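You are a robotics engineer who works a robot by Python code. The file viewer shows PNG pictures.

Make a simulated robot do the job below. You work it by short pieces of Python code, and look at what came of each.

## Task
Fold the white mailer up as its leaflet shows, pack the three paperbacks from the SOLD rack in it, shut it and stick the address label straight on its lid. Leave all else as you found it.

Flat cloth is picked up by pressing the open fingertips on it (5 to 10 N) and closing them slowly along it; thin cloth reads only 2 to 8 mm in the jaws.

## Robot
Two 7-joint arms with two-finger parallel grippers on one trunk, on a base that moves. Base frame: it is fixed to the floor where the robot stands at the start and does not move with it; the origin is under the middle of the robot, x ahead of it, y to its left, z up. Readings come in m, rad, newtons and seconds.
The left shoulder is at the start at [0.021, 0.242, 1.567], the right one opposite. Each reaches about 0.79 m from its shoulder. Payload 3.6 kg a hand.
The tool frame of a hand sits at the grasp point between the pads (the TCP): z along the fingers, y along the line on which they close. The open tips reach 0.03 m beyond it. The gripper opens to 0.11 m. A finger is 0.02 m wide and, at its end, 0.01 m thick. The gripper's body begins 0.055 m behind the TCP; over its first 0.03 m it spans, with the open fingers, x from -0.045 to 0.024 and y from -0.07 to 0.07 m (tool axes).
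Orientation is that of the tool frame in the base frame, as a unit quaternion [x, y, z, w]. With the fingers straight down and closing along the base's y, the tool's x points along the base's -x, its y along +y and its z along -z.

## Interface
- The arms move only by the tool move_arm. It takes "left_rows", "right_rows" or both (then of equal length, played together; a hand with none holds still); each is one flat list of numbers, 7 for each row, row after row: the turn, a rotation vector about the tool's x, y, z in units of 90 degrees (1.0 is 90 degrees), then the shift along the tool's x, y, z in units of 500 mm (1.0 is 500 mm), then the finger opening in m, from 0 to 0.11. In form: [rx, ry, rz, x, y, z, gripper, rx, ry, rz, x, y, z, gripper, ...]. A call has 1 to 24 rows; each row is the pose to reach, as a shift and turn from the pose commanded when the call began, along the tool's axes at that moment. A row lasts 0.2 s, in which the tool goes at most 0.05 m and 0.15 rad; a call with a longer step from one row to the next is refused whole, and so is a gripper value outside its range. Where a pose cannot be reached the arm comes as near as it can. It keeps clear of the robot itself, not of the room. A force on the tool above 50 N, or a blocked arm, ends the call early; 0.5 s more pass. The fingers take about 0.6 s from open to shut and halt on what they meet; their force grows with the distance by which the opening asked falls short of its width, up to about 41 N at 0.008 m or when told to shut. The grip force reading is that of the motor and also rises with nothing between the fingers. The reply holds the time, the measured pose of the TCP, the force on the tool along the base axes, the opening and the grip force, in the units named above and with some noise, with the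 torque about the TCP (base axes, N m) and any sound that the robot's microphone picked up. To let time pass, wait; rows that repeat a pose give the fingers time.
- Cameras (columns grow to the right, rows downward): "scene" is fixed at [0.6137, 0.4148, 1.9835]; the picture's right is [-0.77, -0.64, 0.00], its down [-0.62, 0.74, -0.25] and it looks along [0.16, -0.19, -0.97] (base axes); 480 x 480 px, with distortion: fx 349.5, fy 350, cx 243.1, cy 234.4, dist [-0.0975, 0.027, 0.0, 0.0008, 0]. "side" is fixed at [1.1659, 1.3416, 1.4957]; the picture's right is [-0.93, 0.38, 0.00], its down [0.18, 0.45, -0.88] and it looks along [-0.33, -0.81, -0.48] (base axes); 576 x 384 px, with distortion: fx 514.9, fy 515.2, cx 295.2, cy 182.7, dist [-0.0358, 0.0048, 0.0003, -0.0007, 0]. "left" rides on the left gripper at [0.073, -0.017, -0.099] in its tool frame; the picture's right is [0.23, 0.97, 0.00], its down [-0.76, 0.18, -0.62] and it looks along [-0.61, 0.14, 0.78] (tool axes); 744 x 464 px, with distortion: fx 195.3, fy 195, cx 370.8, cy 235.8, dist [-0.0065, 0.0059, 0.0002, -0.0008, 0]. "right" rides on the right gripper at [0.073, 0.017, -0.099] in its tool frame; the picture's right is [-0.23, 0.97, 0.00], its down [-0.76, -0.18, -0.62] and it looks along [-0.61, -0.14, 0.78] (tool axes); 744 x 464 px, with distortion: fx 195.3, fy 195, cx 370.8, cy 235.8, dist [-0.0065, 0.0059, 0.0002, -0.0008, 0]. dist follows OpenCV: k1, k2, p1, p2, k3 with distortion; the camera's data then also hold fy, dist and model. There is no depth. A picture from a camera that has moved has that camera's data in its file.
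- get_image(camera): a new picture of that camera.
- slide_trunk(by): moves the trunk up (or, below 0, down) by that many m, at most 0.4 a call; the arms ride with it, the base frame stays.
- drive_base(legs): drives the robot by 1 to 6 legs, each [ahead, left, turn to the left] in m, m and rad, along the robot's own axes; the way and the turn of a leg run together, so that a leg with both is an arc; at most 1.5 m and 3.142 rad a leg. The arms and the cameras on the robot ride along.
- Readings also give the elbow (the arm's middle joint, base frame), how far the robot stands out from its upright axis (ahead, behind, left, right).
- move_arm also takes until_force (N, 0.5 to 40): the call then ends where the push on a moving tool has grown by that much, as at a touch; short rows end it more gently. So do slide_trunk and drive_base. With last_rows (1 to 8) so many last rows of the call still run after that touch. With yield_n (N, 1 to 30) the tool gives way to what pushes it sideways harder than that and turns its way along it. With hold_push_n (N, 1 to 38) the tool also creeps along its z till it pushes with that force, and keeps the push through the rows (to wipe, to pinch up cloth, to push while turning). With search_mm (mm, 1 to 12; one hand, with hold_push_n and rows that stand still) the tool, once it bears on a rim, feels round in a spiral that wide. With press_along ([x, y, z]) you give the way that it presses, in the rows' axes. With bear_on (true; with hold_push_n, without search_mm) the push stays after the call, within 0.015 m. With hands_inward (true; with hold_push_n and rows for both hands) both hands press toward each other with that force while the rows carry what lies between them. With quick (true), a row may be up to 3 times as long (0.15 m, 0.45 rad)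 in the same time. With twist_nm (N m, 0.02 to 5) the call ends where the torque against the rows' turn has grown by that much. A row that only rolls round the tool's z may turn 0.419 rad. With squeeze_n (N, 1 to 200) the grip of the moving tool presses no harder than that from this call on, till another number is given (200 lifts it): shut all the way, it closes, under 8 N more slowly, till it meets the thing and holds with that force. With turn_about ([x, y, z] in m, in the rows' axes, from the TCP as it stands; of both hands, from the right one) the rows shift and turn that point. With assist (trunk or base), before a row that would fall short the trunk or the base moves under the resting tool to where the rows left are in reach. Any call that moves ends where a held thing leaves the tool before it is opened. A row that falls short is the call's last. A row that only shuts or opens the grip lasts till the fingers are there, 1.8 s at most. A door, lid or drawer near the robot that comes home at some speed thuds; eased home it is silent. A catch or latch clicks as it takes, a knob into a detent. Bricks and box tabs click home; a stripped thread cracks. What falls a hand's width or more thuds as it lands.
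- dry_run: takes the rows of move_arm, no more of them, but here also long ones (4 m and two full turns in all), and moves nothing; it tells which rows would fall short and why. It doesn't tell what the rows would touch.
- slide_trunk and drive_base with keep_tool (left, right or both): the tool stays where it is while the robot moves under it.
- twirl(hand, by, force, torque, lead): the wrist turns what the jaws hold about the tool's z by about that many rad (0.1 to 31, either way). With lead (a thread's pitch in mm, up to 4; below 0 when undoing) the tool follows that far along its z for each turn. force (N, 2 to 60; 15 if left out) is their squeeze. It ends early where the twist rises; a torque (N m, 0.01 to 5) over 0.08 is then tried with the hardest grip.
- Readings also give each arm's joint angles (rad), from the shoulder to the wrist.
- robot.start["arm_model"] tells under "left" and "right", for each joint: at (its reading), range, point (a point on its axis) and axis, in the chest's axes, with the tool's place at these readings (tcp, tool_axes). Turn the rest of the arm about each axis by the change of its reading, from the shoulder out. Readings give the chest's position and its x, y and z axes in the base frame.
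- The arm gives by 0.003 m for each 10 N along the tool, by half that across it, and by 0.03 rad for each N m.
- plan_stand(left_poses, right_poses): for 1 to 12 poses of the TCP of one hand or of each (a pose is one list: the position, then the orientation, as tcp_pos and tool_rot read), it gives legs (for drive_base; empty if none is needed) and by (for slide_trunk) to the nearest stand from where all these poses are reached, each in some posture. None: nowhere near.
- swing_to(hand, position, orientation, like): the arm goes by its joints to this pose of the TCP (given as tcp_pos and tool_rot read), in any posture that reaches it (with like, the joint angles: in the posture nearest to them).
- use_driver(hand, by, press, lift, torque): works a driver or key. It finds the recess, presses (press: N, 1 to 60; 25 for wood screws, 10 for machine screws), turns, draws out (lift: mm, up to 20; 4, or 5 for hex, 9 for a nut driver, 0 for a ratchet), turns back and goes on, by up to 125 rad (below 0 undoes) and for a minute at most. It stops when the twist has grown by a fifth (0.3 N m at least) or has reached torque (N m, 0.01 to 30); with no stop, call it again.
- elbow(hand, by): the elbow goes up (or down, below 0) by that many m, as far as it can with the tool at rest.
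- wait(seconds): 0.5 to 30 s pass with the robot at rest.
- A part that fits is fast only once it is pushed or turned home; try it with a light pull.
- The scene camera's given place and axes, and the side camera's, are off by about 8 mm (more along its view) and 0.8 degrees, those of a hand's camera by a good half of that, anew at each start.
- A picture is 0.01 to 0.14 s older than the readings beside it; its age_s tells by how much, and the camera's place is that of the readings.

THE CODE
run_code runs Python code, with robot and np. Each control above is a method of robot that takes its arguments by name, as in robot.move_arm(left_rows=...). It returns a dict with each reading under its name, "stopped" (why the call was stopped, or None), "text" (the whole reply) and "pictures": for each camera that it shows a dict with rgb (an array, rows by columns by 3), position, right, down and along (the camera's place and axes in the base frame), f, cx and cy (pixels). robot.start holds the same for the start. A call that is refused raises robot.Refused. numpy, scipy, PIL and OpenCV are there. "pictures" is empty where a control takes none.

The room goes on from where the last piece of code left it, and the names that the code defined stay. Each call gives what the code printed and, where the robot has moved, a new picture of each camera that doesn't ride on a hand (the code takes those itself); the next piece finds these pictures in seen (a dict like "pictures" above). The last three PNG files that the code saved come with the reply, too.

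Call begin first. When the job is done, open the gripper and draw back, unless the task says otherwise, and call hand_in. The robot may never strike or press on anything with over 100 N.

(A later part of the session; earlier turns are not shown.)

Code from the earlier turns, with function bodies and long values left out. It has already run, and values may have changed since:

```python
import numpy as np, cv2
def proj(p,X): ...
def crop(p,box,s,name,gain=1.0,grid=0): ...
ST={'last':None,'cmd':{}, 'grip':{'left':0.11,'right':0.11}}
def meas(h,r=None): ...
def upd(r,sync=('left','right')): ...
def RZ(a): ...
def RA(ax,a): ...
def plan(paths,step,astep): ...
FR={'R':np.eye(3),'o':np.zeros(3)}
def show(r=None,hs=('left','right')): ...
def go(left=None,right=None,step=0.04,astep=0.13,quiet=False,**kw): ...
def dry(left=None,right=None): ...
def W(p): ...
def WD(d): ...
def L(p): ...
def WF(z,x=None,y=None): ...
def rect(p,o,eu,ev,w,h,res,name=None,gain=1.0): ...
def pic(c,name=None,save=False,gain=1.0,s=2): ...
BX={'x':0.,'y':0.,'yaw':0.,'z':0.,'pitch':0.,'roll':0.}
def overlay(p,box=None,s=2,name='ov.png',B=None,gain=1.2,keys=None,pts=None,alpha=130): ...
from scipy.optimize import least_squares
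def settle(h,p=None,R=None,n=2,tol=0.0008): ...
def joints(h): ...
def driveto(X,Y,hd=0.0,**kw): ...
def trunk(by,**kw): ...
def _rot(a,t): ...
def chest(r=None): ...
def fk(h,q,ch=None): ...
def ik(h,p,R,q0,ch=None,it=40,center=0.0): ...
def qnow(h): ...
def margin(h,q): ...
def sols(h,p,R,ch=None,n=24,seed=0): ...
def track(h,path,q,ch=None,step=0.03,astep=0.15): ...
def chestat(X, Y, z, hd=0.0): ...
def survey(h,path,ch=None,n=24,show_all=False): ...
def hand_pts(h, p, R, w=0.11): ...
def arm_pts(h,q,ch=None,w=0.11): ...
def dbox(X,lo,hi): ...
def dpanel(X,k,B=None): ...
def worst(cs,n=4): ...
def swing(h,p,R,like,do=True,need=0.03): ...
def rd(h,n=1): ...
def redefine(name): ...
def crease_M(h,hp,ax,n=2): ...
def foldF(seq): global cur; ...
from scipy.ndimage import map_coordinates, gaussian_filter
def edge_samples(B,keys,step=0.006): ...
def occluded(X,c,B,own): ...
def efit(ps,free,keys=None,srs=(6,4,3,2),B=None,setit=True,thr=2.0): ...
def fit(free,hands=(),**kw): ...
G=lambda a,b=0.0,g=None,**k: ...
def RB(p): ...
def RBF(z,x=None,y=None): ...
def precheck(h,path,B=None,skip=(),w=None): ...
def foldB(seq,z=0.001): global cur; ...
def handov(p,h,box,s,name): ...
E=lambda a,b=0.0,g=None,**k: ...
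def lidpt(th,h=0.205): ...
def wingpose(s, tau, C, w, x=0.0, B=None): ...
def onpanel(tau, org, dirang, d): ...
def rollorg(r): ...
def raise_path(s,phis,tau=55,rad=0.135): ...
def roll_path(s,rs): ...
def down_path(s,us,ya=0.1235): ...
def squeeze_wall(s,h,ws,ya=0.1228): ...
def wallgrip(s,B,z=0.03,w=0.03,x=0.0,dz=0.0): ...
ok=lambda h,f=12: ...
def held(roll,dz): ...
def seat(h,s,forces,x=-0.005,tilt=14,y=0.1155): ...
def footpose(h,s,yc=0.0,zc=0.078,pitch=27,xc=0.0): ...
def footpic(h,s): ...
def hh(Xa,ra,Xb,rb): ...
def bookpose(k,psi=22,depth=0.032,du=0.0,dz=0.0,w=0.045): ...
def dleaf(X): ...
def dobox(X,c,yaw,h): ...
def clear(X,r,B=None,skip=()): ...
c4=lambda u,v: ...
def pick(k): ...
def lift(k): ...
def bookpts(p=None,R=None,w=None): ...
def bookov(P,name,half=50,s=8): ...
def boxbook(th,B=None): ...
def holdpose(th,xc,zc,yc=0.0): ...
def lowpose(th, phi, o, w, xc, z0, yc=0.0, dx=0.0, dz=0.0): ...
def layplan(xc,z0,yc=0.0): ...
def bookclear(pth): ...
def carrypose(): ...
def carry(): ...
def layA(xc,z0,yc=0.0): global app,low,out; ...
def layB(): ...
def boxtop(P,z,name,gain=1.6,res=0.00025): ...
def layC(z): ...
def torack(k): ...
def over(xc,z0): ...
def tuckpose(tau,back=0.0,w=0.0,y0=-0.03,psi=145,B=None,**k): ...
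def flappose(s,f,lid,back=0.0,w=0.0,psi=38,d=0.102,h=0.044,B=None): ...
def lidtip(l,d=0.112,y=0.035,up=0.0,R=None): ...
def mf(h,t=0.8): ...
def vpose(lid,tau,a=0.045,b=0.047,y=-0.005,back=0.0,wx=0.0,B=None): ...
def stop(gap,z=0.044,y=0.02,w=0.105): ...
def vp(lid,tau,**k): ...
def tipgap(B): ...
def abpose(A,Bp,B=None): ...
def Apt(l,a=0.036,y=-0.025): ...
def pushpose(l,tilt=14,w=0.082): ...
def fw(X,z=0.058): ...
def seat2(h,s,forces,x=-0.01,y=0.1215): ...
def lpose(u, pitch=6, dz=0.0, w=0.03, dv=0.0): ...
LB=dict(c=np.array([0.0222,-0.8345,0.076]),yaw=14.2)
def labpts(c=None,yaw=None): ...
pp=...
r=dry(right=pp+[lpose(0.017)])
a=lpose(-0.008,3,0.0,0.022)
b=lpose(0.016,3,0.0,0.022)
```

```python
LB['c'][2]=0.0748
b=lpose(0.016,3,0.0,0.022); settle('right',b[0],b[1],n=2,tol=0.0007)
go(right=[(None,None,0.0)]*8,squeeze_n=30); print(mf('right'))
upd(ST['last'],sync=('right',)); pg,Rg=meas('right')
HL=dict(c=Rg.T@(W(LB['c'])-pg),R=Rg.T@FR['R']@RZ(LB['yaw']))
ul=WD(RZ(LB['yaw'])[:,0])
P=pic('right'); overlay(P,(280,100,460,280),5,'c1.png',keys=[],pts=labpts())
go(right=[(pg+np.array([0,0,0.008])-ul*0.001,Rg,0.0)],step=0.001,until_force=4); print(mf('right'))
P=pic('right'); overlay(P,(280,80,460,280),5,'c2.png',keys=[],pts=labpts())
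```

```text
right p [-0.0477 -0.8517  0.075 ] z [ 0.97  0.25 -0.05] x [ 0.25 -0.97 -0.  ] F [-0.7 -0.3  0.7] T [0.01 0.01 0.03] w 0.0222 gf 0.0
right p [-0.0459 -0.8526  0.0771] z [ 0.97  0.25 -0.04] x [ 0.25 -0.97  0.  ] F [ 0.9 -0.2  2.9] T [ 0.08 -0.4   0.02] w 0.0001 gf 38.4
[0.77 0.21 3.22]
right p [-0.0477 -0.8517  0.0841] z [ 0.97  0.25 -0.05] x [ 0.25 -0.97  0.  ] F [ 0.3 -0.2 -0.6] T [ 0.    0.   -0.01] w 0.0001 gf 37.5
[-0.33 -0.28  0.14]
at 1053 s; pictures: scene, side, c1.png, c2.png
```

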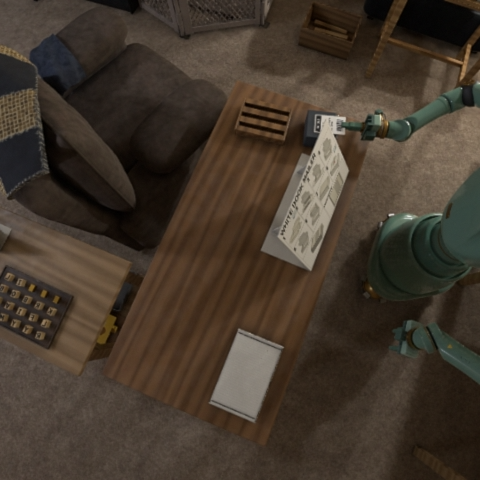

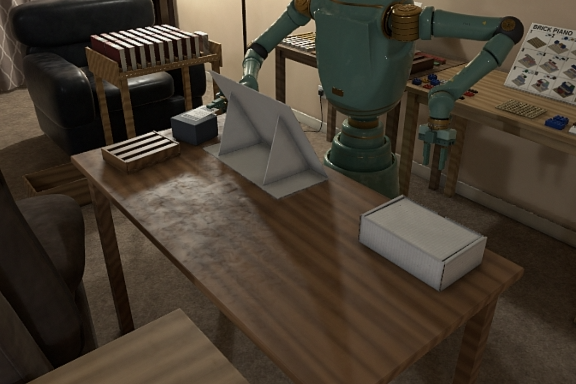

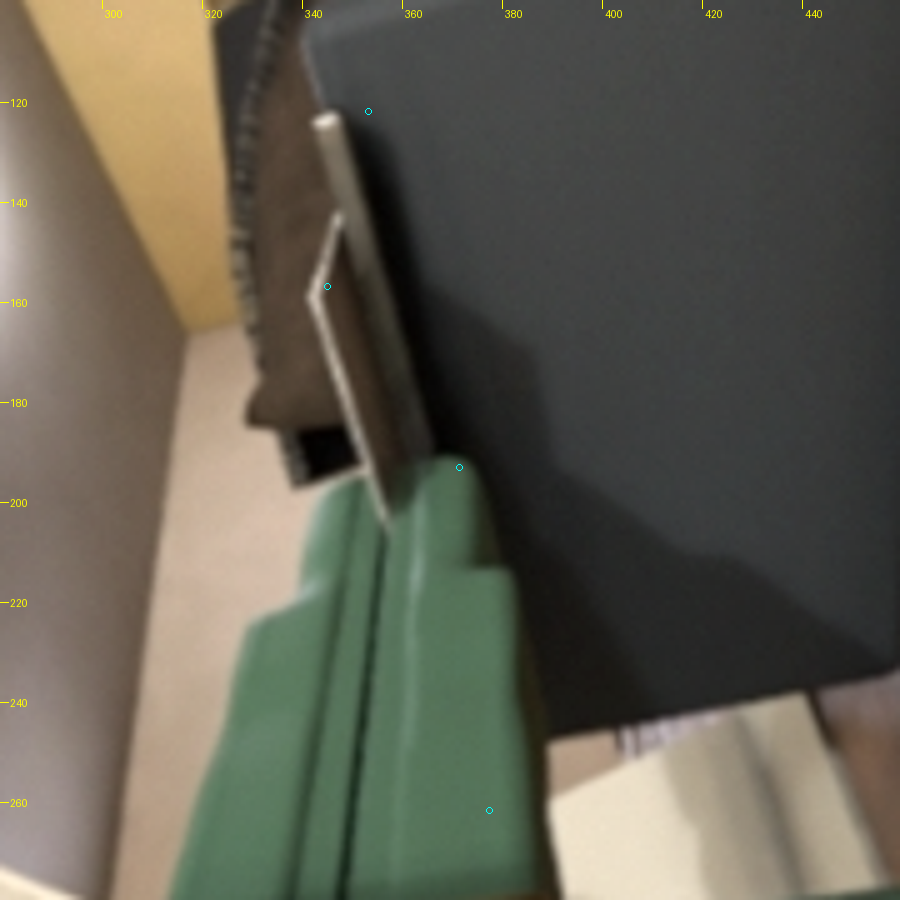

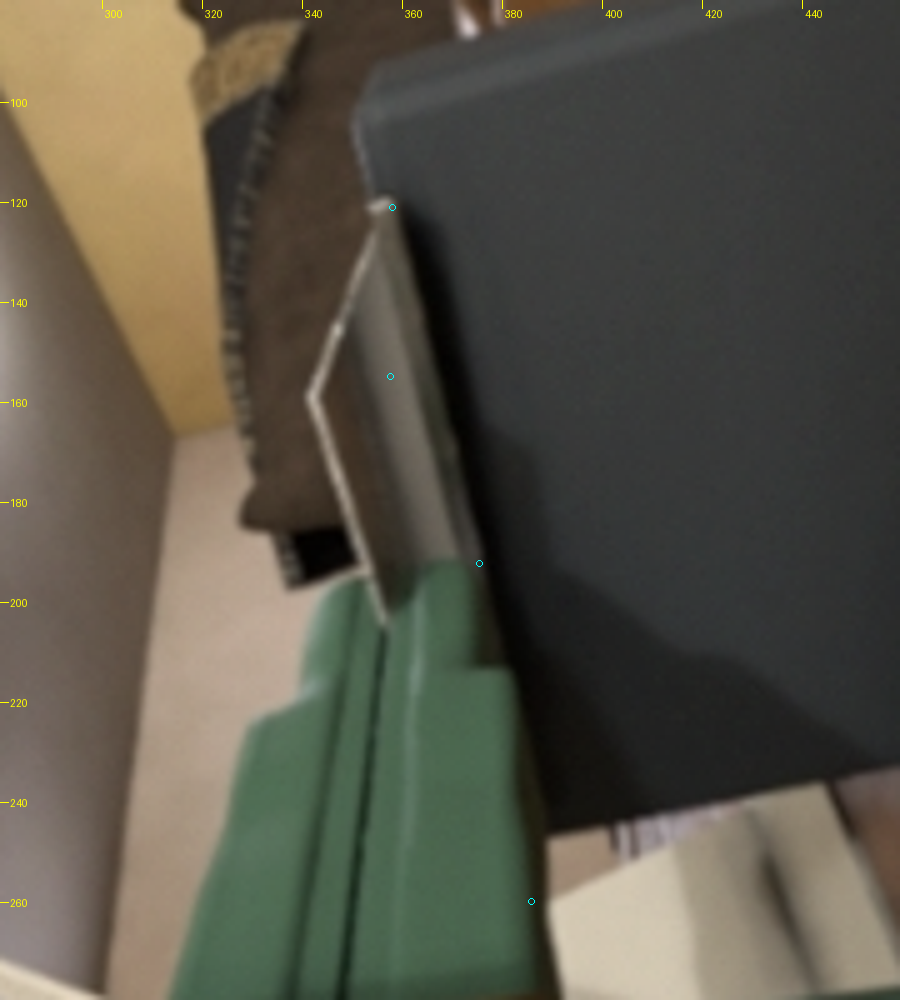

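```python
go(right=[(pg+np.array([0,0,0.03])-ul*0.003,Rg,0.0)],step=0.003,until_force=3)
go(right=[(pg+np.array([0,0,0.07])-ul*0.03,Rg,0.0)],step=0.01); upd(robot.wait(seconds=0.6),sync=('right',))
def heldpts(p=None,R=None):
    if p is None: p,R=meas('right')
    return [L(p+R@(HL['c']+HL['R']@[a*0.0574,b*0.0384,0])) for a in (1,-1) for b in (1,-1)]
HL=dict(c=np.array([0.0,0,0.03-0.017+0.0574]),R=np.array([[0,0,1],[-1,0,0],[0,-1,0.]]).T)
print(np.linalg.det(HL['R']),FR['R'].T@meas('right')[1]@HL['R'])
P=pic('right'); overlay(P,(280,80,460,280),5,'c1.png',keys=[],pts=heldpts())
s=pic('scene'); c=proj(s,W(np.mean(heldpts(),0)))[0].astype(int); overlay(s,(c[0]-40,c[1]-35,c[0]+50,c[1]+35),12,'c2.png',keys=[],pts=heldpts(),gain=1.0)
```

```text
right p [-0.0485 -0.8531  0.1046] z [ 0.97  0.25 -0.05] x [ 0.25 -0.97  0.  ] F [ 0.4  0.3 -0.3] T [-0.    0.02 -0.01] w 0.0001 gf 37.8
right p [-0.0752 -0.8609  0.1455] z [ 0.97  0.25 -0.05] x [ 0.25 -0.97 -0.  ] F [ 0.5 -0.7  0.6] T [0.01 0.02 0.01] w 0.0001 gf 37.7
1.0 [[ 0.9678 -0.2477  0.0454]
 [ 0.2474  0.9688  0.0115]
 [-0.0468  0.      0.9989]]
at 1057 s; pictures: scene, side, c1.png, c2.png
```

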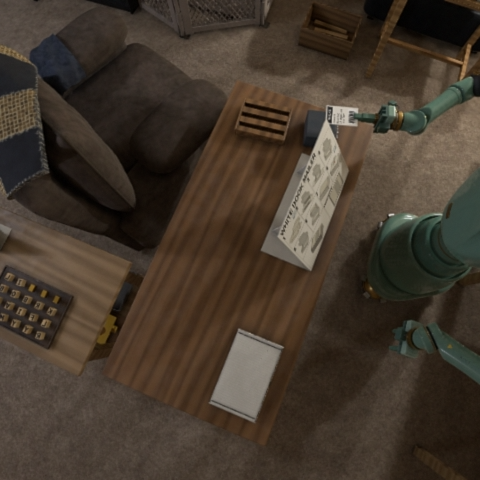

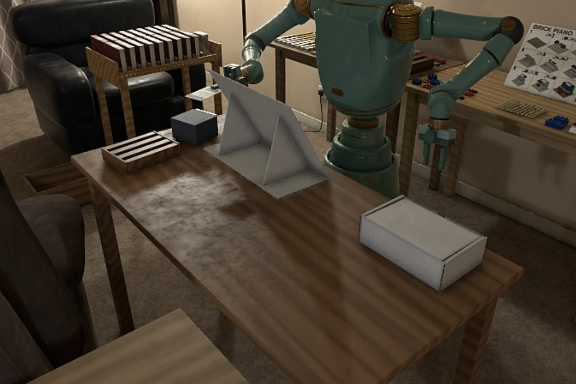

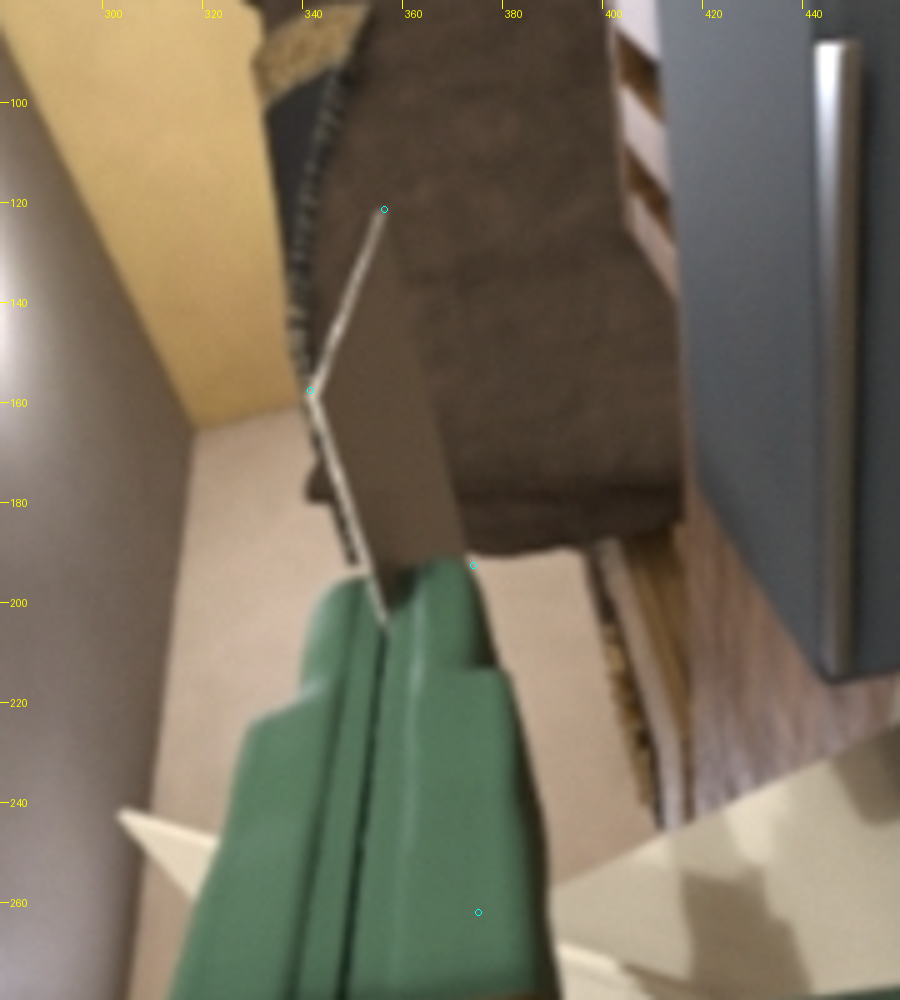

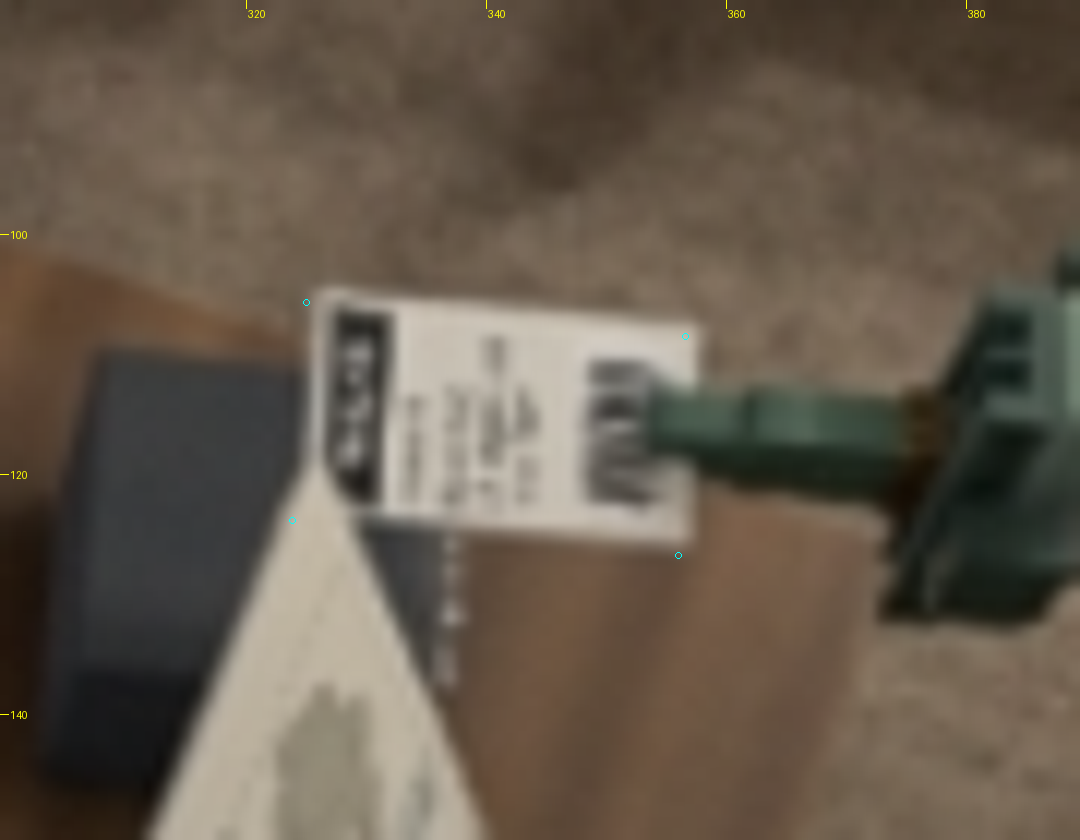

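```python
R12=WF([np.cos(np.radians(12)),0,-np.sin(np.radians(12))],x=[0,-1,0])
pp=[(W([-0.085,-0.885,0.22]),Rg,0.0),(W([-0.085,-0.90,0.335]),R12,0.0)]
precheck('right',pp,arm=True); print(worst([clear(np.array(heldpts(p,R)),np.zeros(4)) for p,R,g in plan({'right':pp},0.02,0.1)['right']]))
r=dry(right=pp)
if 'every row' in r['text']:
    go(right=pp,step=0.02,astep=0.06); joints('right')
    X,rr_=arm_pts('right',qnow('right'),w=0.0); X=np.vstack([X,heldpts()]); rr_=np.r_[rr_,np.zeros(4)]
    wv=worst([clear(X+[0.0,dy,0],rr_) for dy in np.linspace(0,0.76,30)]); print(wv)
    if ST['ok'] and wv[0][1]>0.03:
        driveto(-0.63,0.10,0); driveto(-0.575,0.10,0); show()
```

```text
ik err 0.0 marg 0.12 qend [ 1.09  0.98 -0.85  2.4   0.66 -1.62  0.07]
  clear [('disp', 0.084), ('table', 0.099), ('leaf', 0.105), ('rack', 0.249)]
  arm [('table', 0.141), ('leaf', 0.174), ('disp', 0.214), ('rack', 0.404)]
[('leaf', 0.058), ('disp', 0.08), ('table', 0.158), ('rack', 0.167)]
dry: every row is in reach
right p [-0.0861 -0.899   0.3356] z [ 0.98 -0.   -0.2 ] x [-0. -1.  0.] F [-0.1  0.8  0.2] T [-0.01  0.03  0.  ] w 0.0001 gf 38.8
right q [1.103, 0.986, -0.86, 2.402, 0.653, -1.623, 0.079] elb [-0.3815 -1.1495  0.2831]
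[('leaf', 0.041), ('disp', 0.231), ('SR', 0.244), ('MR', 0.244)]
base L [-0.6351  0.1115] hd 0.7 chest [-0.5679  0.1136  0.3863] elb [-0.6872  0.637   0.3868] [-0.3803 -0.3754  0.2836]
base L [-0.5807  0.1022] hd 0.9 chest [-0.5077  0.1009  0.3871] elb [-0.6267  0.6271  0.39  ] [-0.3197 -0.3867  0.2847]
left p [-0.4083  0.5771  0.0026] z [ 0.1   0.11 -0.99] x [-0.99 -0.03 -0.1 ] F [-0.5 -0.4 -0.1] T [0.02 0.03 0.02] w 0.0493 gf 0.1
right p [-0.0262 -0.1318  0.3352] z [ 0.98  0.01 -0.21] x [ 0.01 -1.   -0.  ] F [0.9 0.1 0. ] T [ 0.01 -0.   -0.02] w 0.0001 gf 38.1
at 1066 s; pictures: scene, side
```

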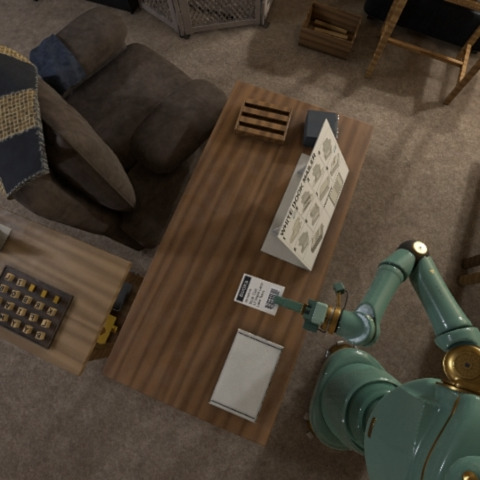

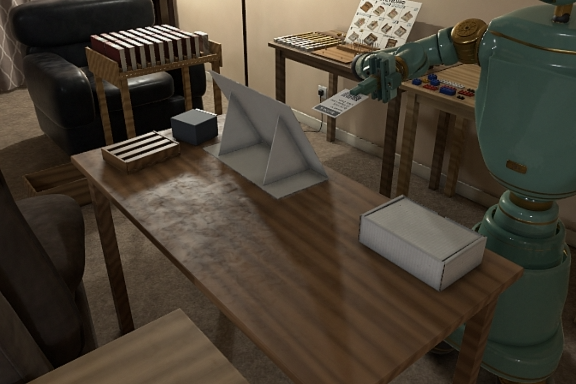

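```python
LT=dict(x=0.0,y=-0.0204,yaw=0.0)
def labpose(dz=0.0,th=12,w=0.0,dx=0.0):
    # far edge of the label at its place on the lid, dz above it
    Rl_=FR['R']@RZ(BX['yaw']+LT['yaw'])@RA([0,1,0],th); far=W(BP(LT['x']+0.0574+dx,LT['y'],0.0778+dz))
    c=far-Rl_[:,0]*0.0574; R=Rl_@HL['R'].T; return (c-R@HL['c'],R,w)
pr=[labpose(0.12),labpose(0.012)]
RL=BF([0.12,-0.2,-1],x=[0,1,0])
vl=(W(BP(0.035,0.02,0.17)),RL,0.10)
pl=[(W([-0.16,0.55,0.16]),WF([0.1,0.1,-1],x=[-1,0.0,0]),0.05),(W([-0.06,0.38,0.20]),WF([0.1,-0.1,-1],x=[-1,0.6,0]),0.10),(W([0.0,0.25,0.19]),RL,0.10),vl]
precheck('right',pr,arm=True); precheck('left',pl,arm=True); print(hh(*hand_pts('left',*vl),*hand_pts('right',*pr[-1])))
r1=dry(right=pr+[labpose(0),labpose(0,dx=-0.04)]); r2=dry(left=pl)
if 'every row' in r1['text'] and 'every row' in r2['text']:
    go(right=pr,step=0.025); settle('right',*pr[-1][:2]); go(left=pl,step=0.035); upd(robot.wait(seconds=0.6))
    P=pic('left'); overlay(P,(150,0,600,300),3,'left.png',keys=['lid','ML','MR'],pts=heldpts(),alpha=80,gain=1.0); boxtop(P,0.077,'c1.png',1.0)
```

```text
ik err 0.0 marg 0.1 qend [ 0.86  0.31 -1.46  1.94 -0.04 -1.91  0.5 ]
  clear [('lid', 0.026), ('F', 0.027), ('T', 0.03), ('books', 0.057)]
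  arm [('table', 0.145), ('F', 0.146), ('T', 0.151), ('lid', 0.151)]
  ik err 0.0 marg 0.17 qend [ 1.57  0.19 -1.35  1.2   1.88 -1.74 -0.09]
  clear [('lid', 0.058), ('ML', 0.07), ('B', 0.071), ('IL', 0.071)]
  arm [('ML', 0.223), ('SL', 0.224), ('IL', 0.225), ('F', 0.225)]
(0.033, 12, 12)
dry: every row is in reach
dry: every row is in reach
right p [-0.0817  0.0813  0.1171] z [ 0.98 -0.   -0.21] x [-0. -1.  0.] F [ 0.9 -0.2  0.6] T [-0.03 -0.   -0.01] w 0.0001 gf 38.0
right p [-0.0789  0.0814  0.1154] z [ 0.98 -0.01 -0.21] x [-0.01 -1.    0.  ] F [ 0.5 -0.2  0. ] T [-0.02 -0.02  0.01] w 0.0001 gf 37.5
left p [0.0218 0.1198 0.1679] z [ 0.12 -0.19 -0.97] x [ 0.03  0.98 -0.19] F [0.6 0.  0.4] T [-0.    0.03 -0.01] w 0.0997 gf 0.1
at 1079 s; pictures: scene, side, left.png, c1.png
```

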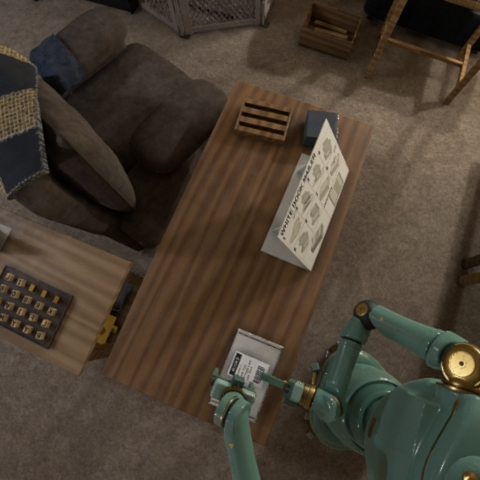

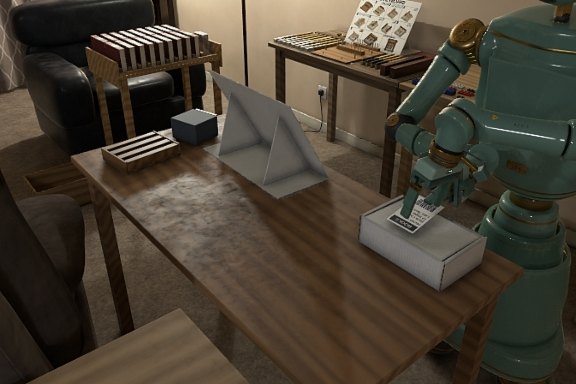

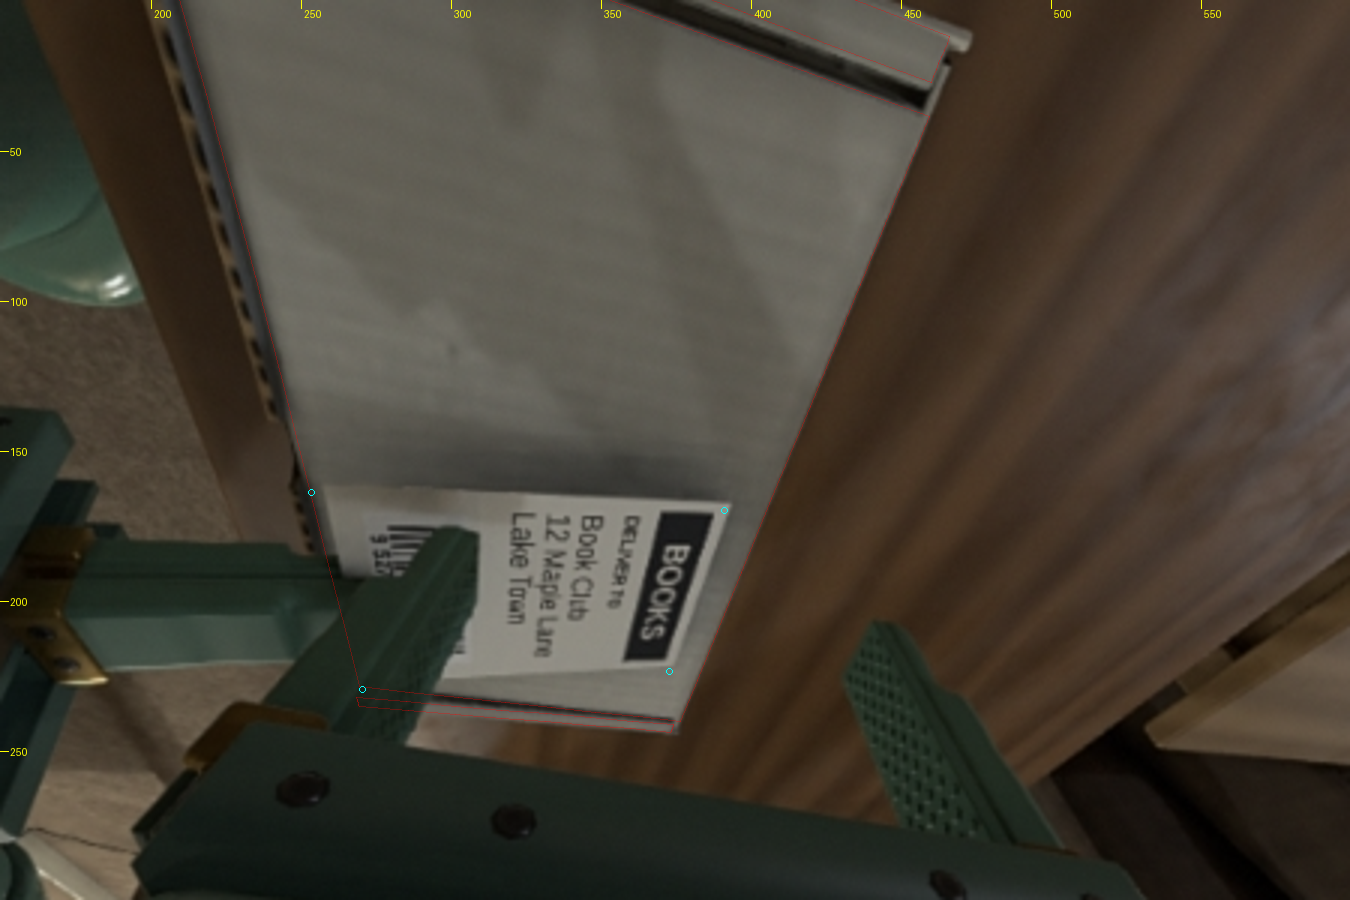

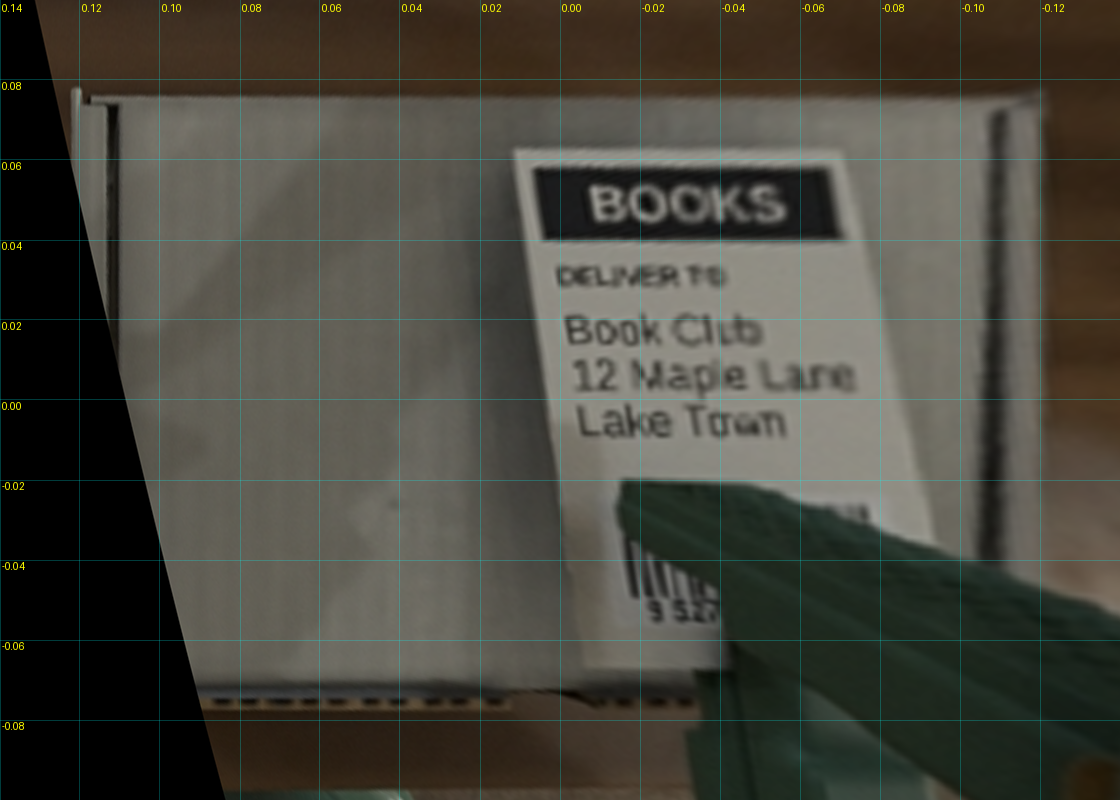

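```python
LT.update(x=-0.002,yaw=0.1)
a=labpose(0.004); go(right=[a],step=0.003,quiet=True); settle('right',a[0],a[1],n=3,tol=0.0008)
P=pic('left'); boxtop(P,0.0815,'c1.png',1.1); print([ (RZ(-BX['yaw'])@(q-[BX['x'],BX['y'],0])).round(4) for q in heldpts()])
Pr=pic('right'); crop(Pr,(280,60,500,280),4,'c2.png',1.2,20)
```

```text
right p [-0.0815  0.0791  0.1082] z [ 0.98 -0.   -0.21] x [-0. -1. -0.] F [-0.2 -0.3  0.3] T [-0.04 -0.01  0.  ] w 0.0001 gf 37.9
[array([0.055 , 0.0172, 0.0815]), array([ 0.0553, -0.0596,  0.0814]), array([-0.0572,  0.0167,  0.1055]), array([-0.0569, -0.0601,  0.1055])]
at 1083 s; pictures: scene, side, c1.png, c2.png
```

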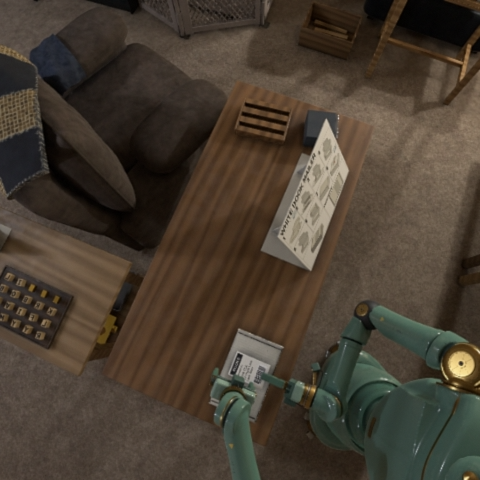

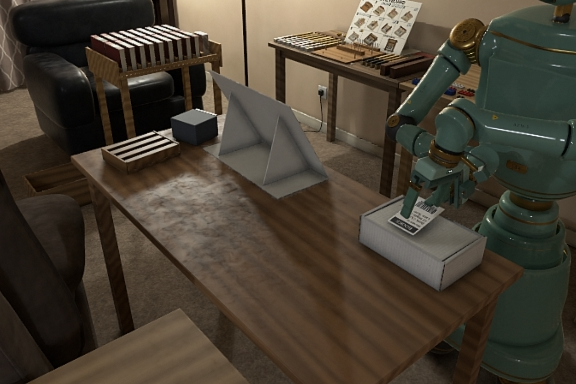

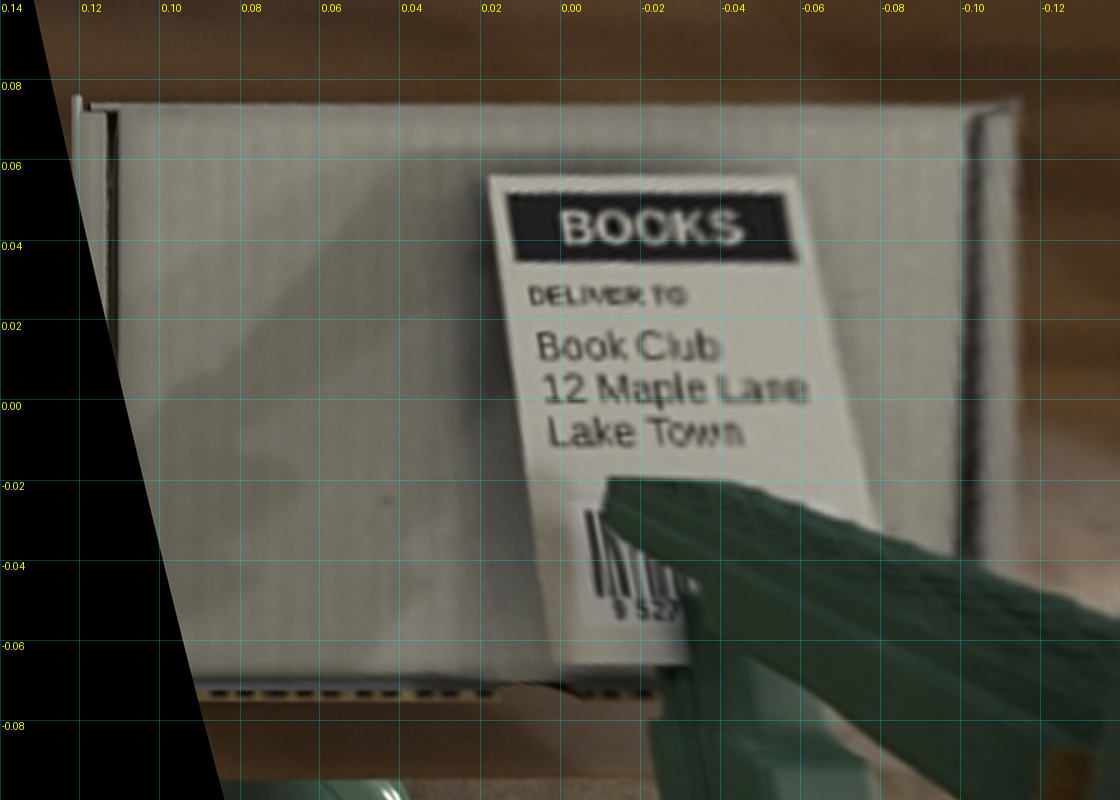

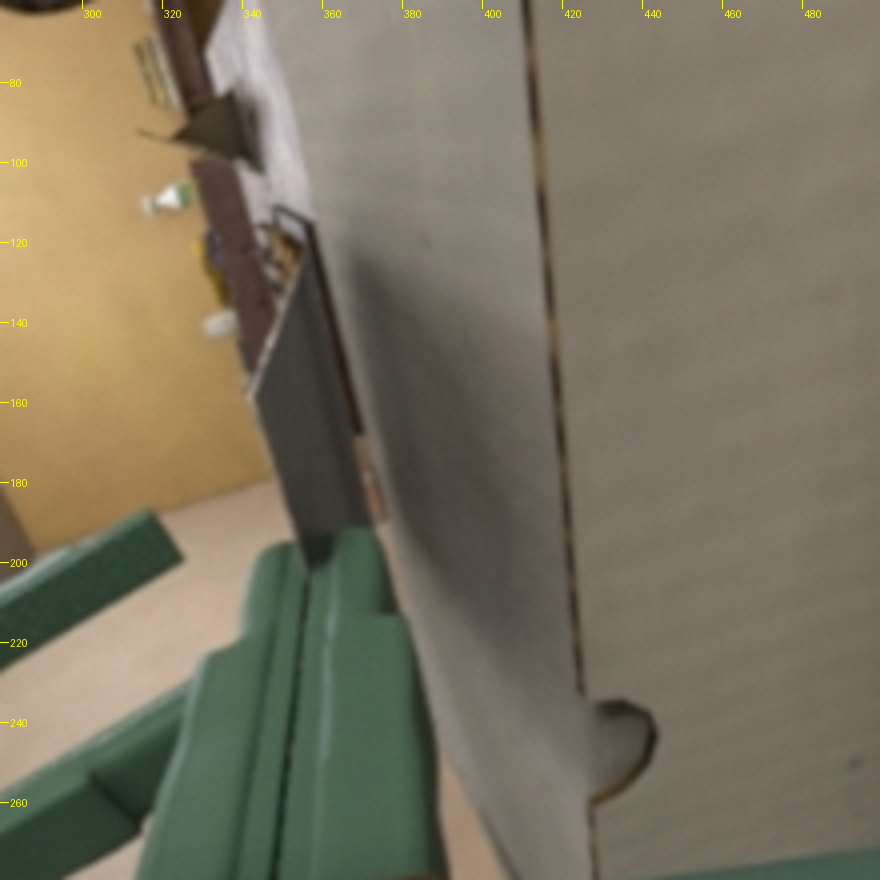

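```python
go(left=[(W(BP(0.047,-0.005,0.15)),RL,0.0)]*1+[(None,None,0.0)]*5,squeeze_n=200,step=0.02)
LT.update(x=-0.001)
go(right=[labpose(-0.005)],step=0.0007,until_force=1.2); print(mf('right'),FR['R'].T@np.array(ST['last']['right_ft_torque']))
print([ (RZ(-BX['yaw'])@(q-[BX['x'],BX['y'],0])).round(4) for q in heldpts()])
Pr=pic('right'); crop(Pr,(300,90,420,220),7,'c2.png',1.2,20); P=pic('left'); boxtop(P,0.077,'c1.png',1.1)
```

```text
left p [0.0378 0.0937 0.1514] z [ 0.12 -0.19 -0.97] x [ 0.03  0.98 -0.19] F [-0.3  0.4  0.9] T [ 0.03 -0.02  0.02] w 0.0 gf 29.1
  >> stopped in row 13 (right hand): the force on the tool changed by as much as was asked; the commanded pose now lies on the row's line, as far along as the tool got
right p [-0.0813  0.0799  0.103 ] z [ 0.98 -0.   -0.21] x [-0. -1. -0.] F [ 0.6 -0.5  0.6] T [ 0.   -0.03  0.01] w 0.0001 gf 38.1
[-0.29  0.01 -0.17] [ 0.0126  0.0064 -0.01  ]
[array([0.0552, 0.018 , 0.0763]), array([ 0.0555, -0.0588,  0.0762]), array([-0.0571,  0.0175,  0.1003]), array([-0.0568, -0.0593,  0.1003])]
at 1089 s; pictures: scene, side, c2.png, c1.png
```

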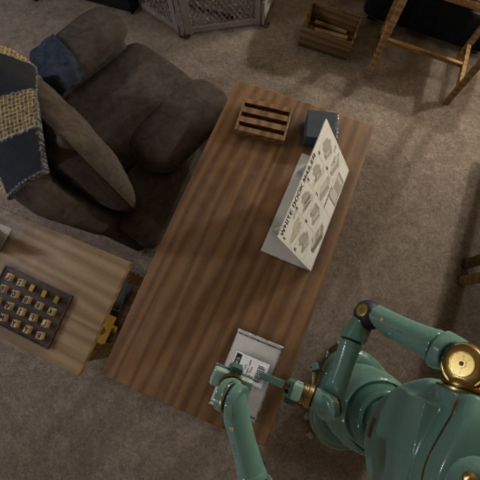

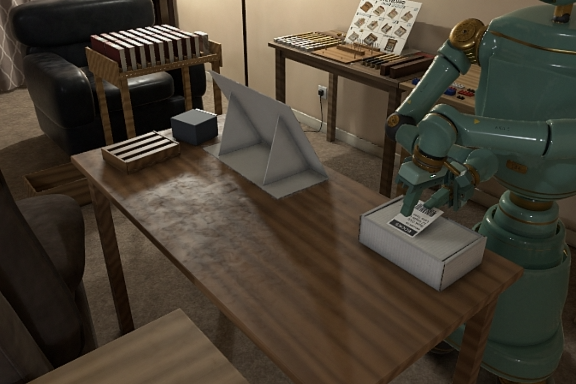

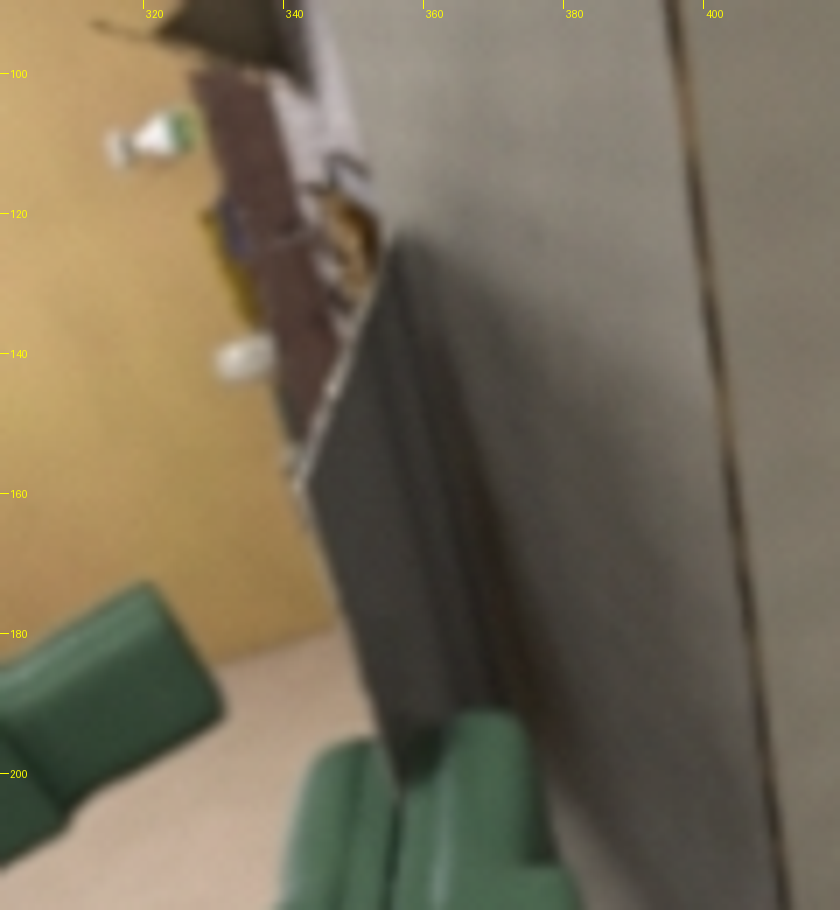

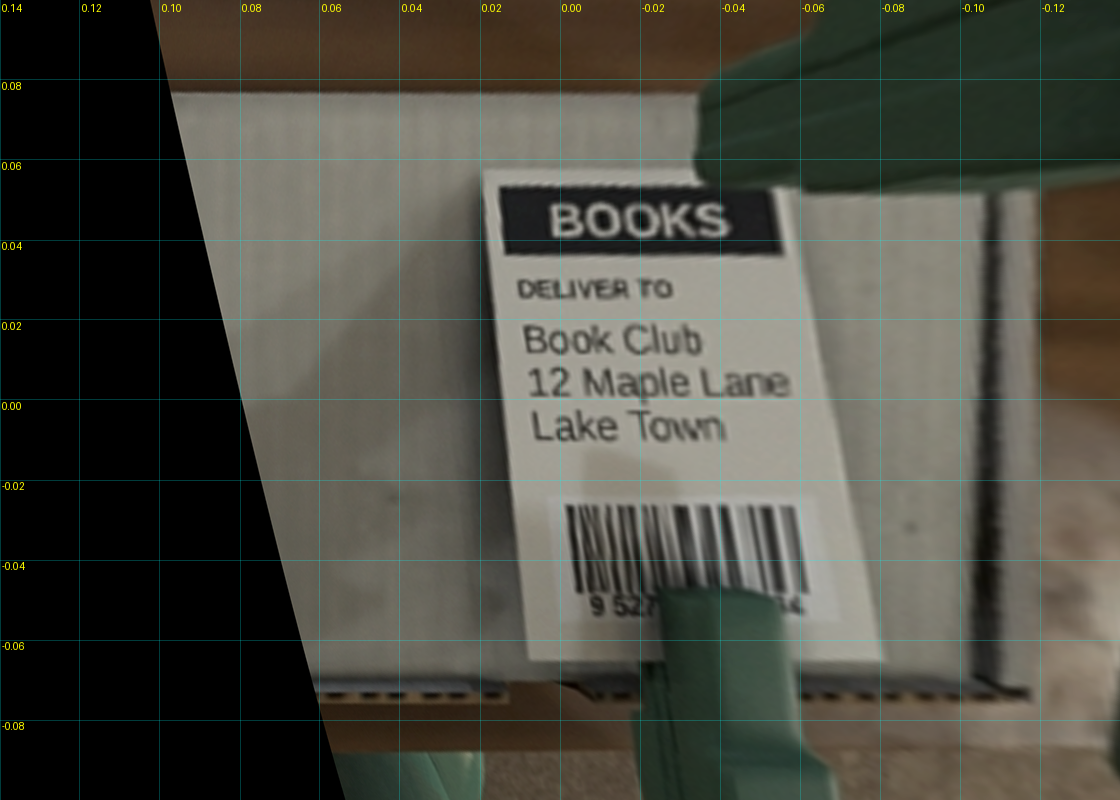

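```python
tipc=lambda z,x=0.050,y=-0.028:(tipP(BP(x,y,z),RL),RL,0.0)
print(hh(*hand_pts('left',*tipc(0.08)),*hand_pts('right',*meas('right'),0.0)))
r=dry(left=[tipc(0.095),tipc(0.075)])
if 'every row' in r['text']:
    go(left=[tipc(0.095)],step=0.012,quiet=True); settle('left',*tipc(0.095)[:2])
    go(left=[tipc(0.076)],step=0.001,until_force=1.5)
    p,R=ST['cmd']['left']; go(left=[(p,R)]*5,hold_push_n=3,bear_on=True,press_along=[float(v) for v in R.T@[0,0,-1.]]); print(mf('left'),mf('right'))
    P=pic('left'); boxtop(P,0.077,'c1.png',1.1); Pr=pic('right'); crop(Pr,(300,90,420,220),7,'c2.png',1.2,20)
```

```text
(0.054, 29, 12)
dry: every row is in reach
left p [0.0349 0.0783 0.1237] z [ 0.12 -0.19 -0.97] x [ 0.03  0.98 -0.19] F [ 0.7 -0.   0.2] T [-0.    0.02 -0.01] w 0.0 gf 29.5
  >> stopped in row 16 (left hand): the force on the tool changed by as much as was asked; the commanded pose now lies on the row's line, as far along as the tool got
left p [0.0368 0.0769 0.1109] z [ 0.12 -0.19 -0.97] x [ 0.03  0.98 -0.19] F [-0.1  0.8  0.4] T [-0.02 -0.02 -0.02] w 0.0 gf 29.5
left p [0.0363 0.0756 0.1093] z [ 0.12 -0.19 -0.97] x [ 0.03  0.98 -0.19] F [1.4 1.5 3.2] T [ 0.03 -0.02  0.01] w 0.0 gf 29.6
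[1.27 1.05 2.95] [-0.47 -0.64 -0.1 ]
at 1097 s; pictures: scene, side, c1.png, c2.png
```

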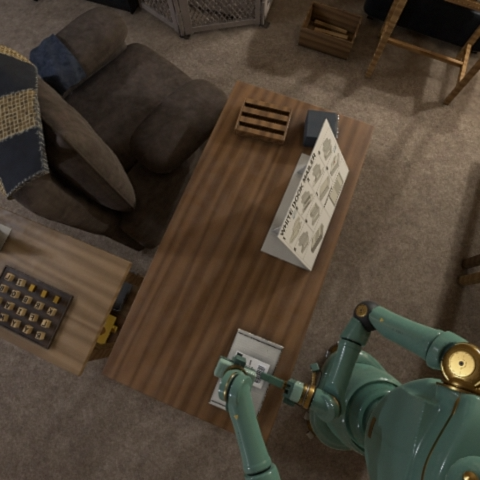

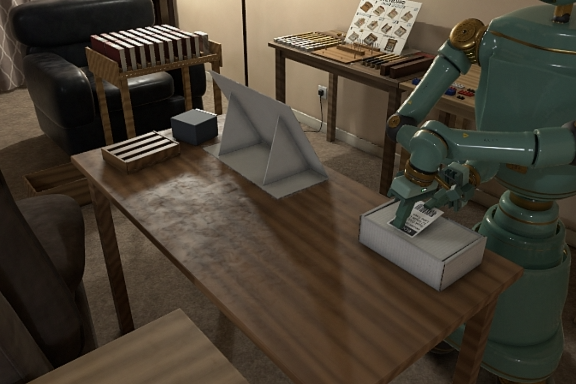

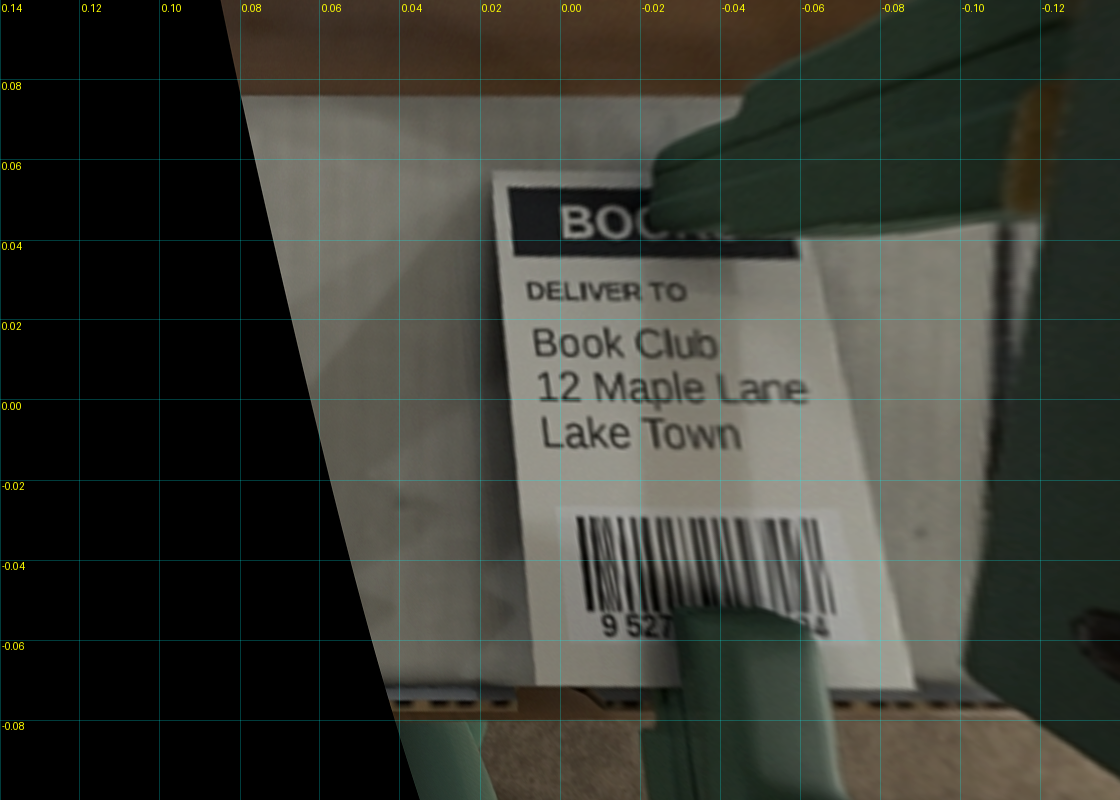

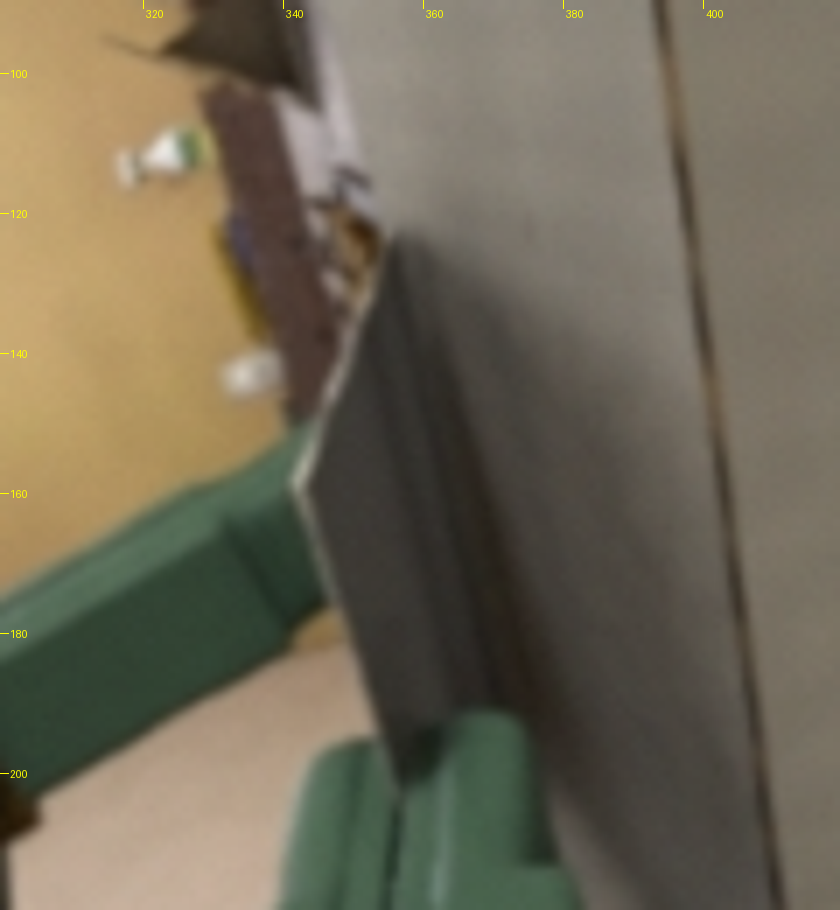

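```python
def labyaw(P,z=0.077):
    # slope of the black bar's lower edge against the lid's back edge, in the box-top picture
    ex=RZ(BX['yaw'])[:,0]; ey=RZ(BX['yaw'])[:,1]; res=0.00025
    g=gaussian_filter(rect(P,W(BP(0.10,0.14,z)),WD(-ey),WD(-ex),0.28,0.20,res).astype(float).mean(2),1.5); gy=np.gradient(g,axis=0)
    def line(u0,u1,v0,v1):
        us=np.arange(u0,u1,3); vs=[]
        for u in us:
            c=np.clip(gy[v0:v1,u],0,None); j=c.argmax(); k=np.arange(max(0,j-4),min(len(c),j+5)); vs.append(v0+(k*c[k]**2).sum()/((c[k]**2).sum()+1e-9))
        vs=np.array(vs); s=least_squares(lambda x:x[0]+x[1]*(us-us.mean())-vs,[np.median(vs),0],loss='cauchy',f_scale=0.5); return round(0.10-s.x[0]*res,4),round(-np.degrees(s.x[1]),2)
    return line(280,720,80,115),line(530,770,246,272)
print(labyaw(P))
p,R=ST['cmd']['right']; Rn=RZ(0.3)@R; pn=p+WD([0,-0.0022,0])
go(right=[(pn,Rn,0.0)]*3); print(mf('left'),mf('right')); P=pic('left'); print(labyaw(P)); boxtop(P,0.077,'c1.png',1.1)
```

```text
((np.float64(0.0761), np.float64(-0.05)), (np.float64(0.0356), np.float64(-0.61)))
right p [-0.0809  0.0781  0.1021] z [ 0.98 -0.   -0.21] x [-0. -1.  0.] F [-1.7  1.4  0.4] T [-0.02  0.01  0.04] w 0.0001 gf 38.0
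[ 1.72 -0.07  2.99] [-1.24  0.95 -0.4 ]
((np.float64(0.0758), np.float64(-0.21)), (np.float64(0.0361), np.float64(-0.04)))
at 1099 s; pictures: scene, side, c1.png
```

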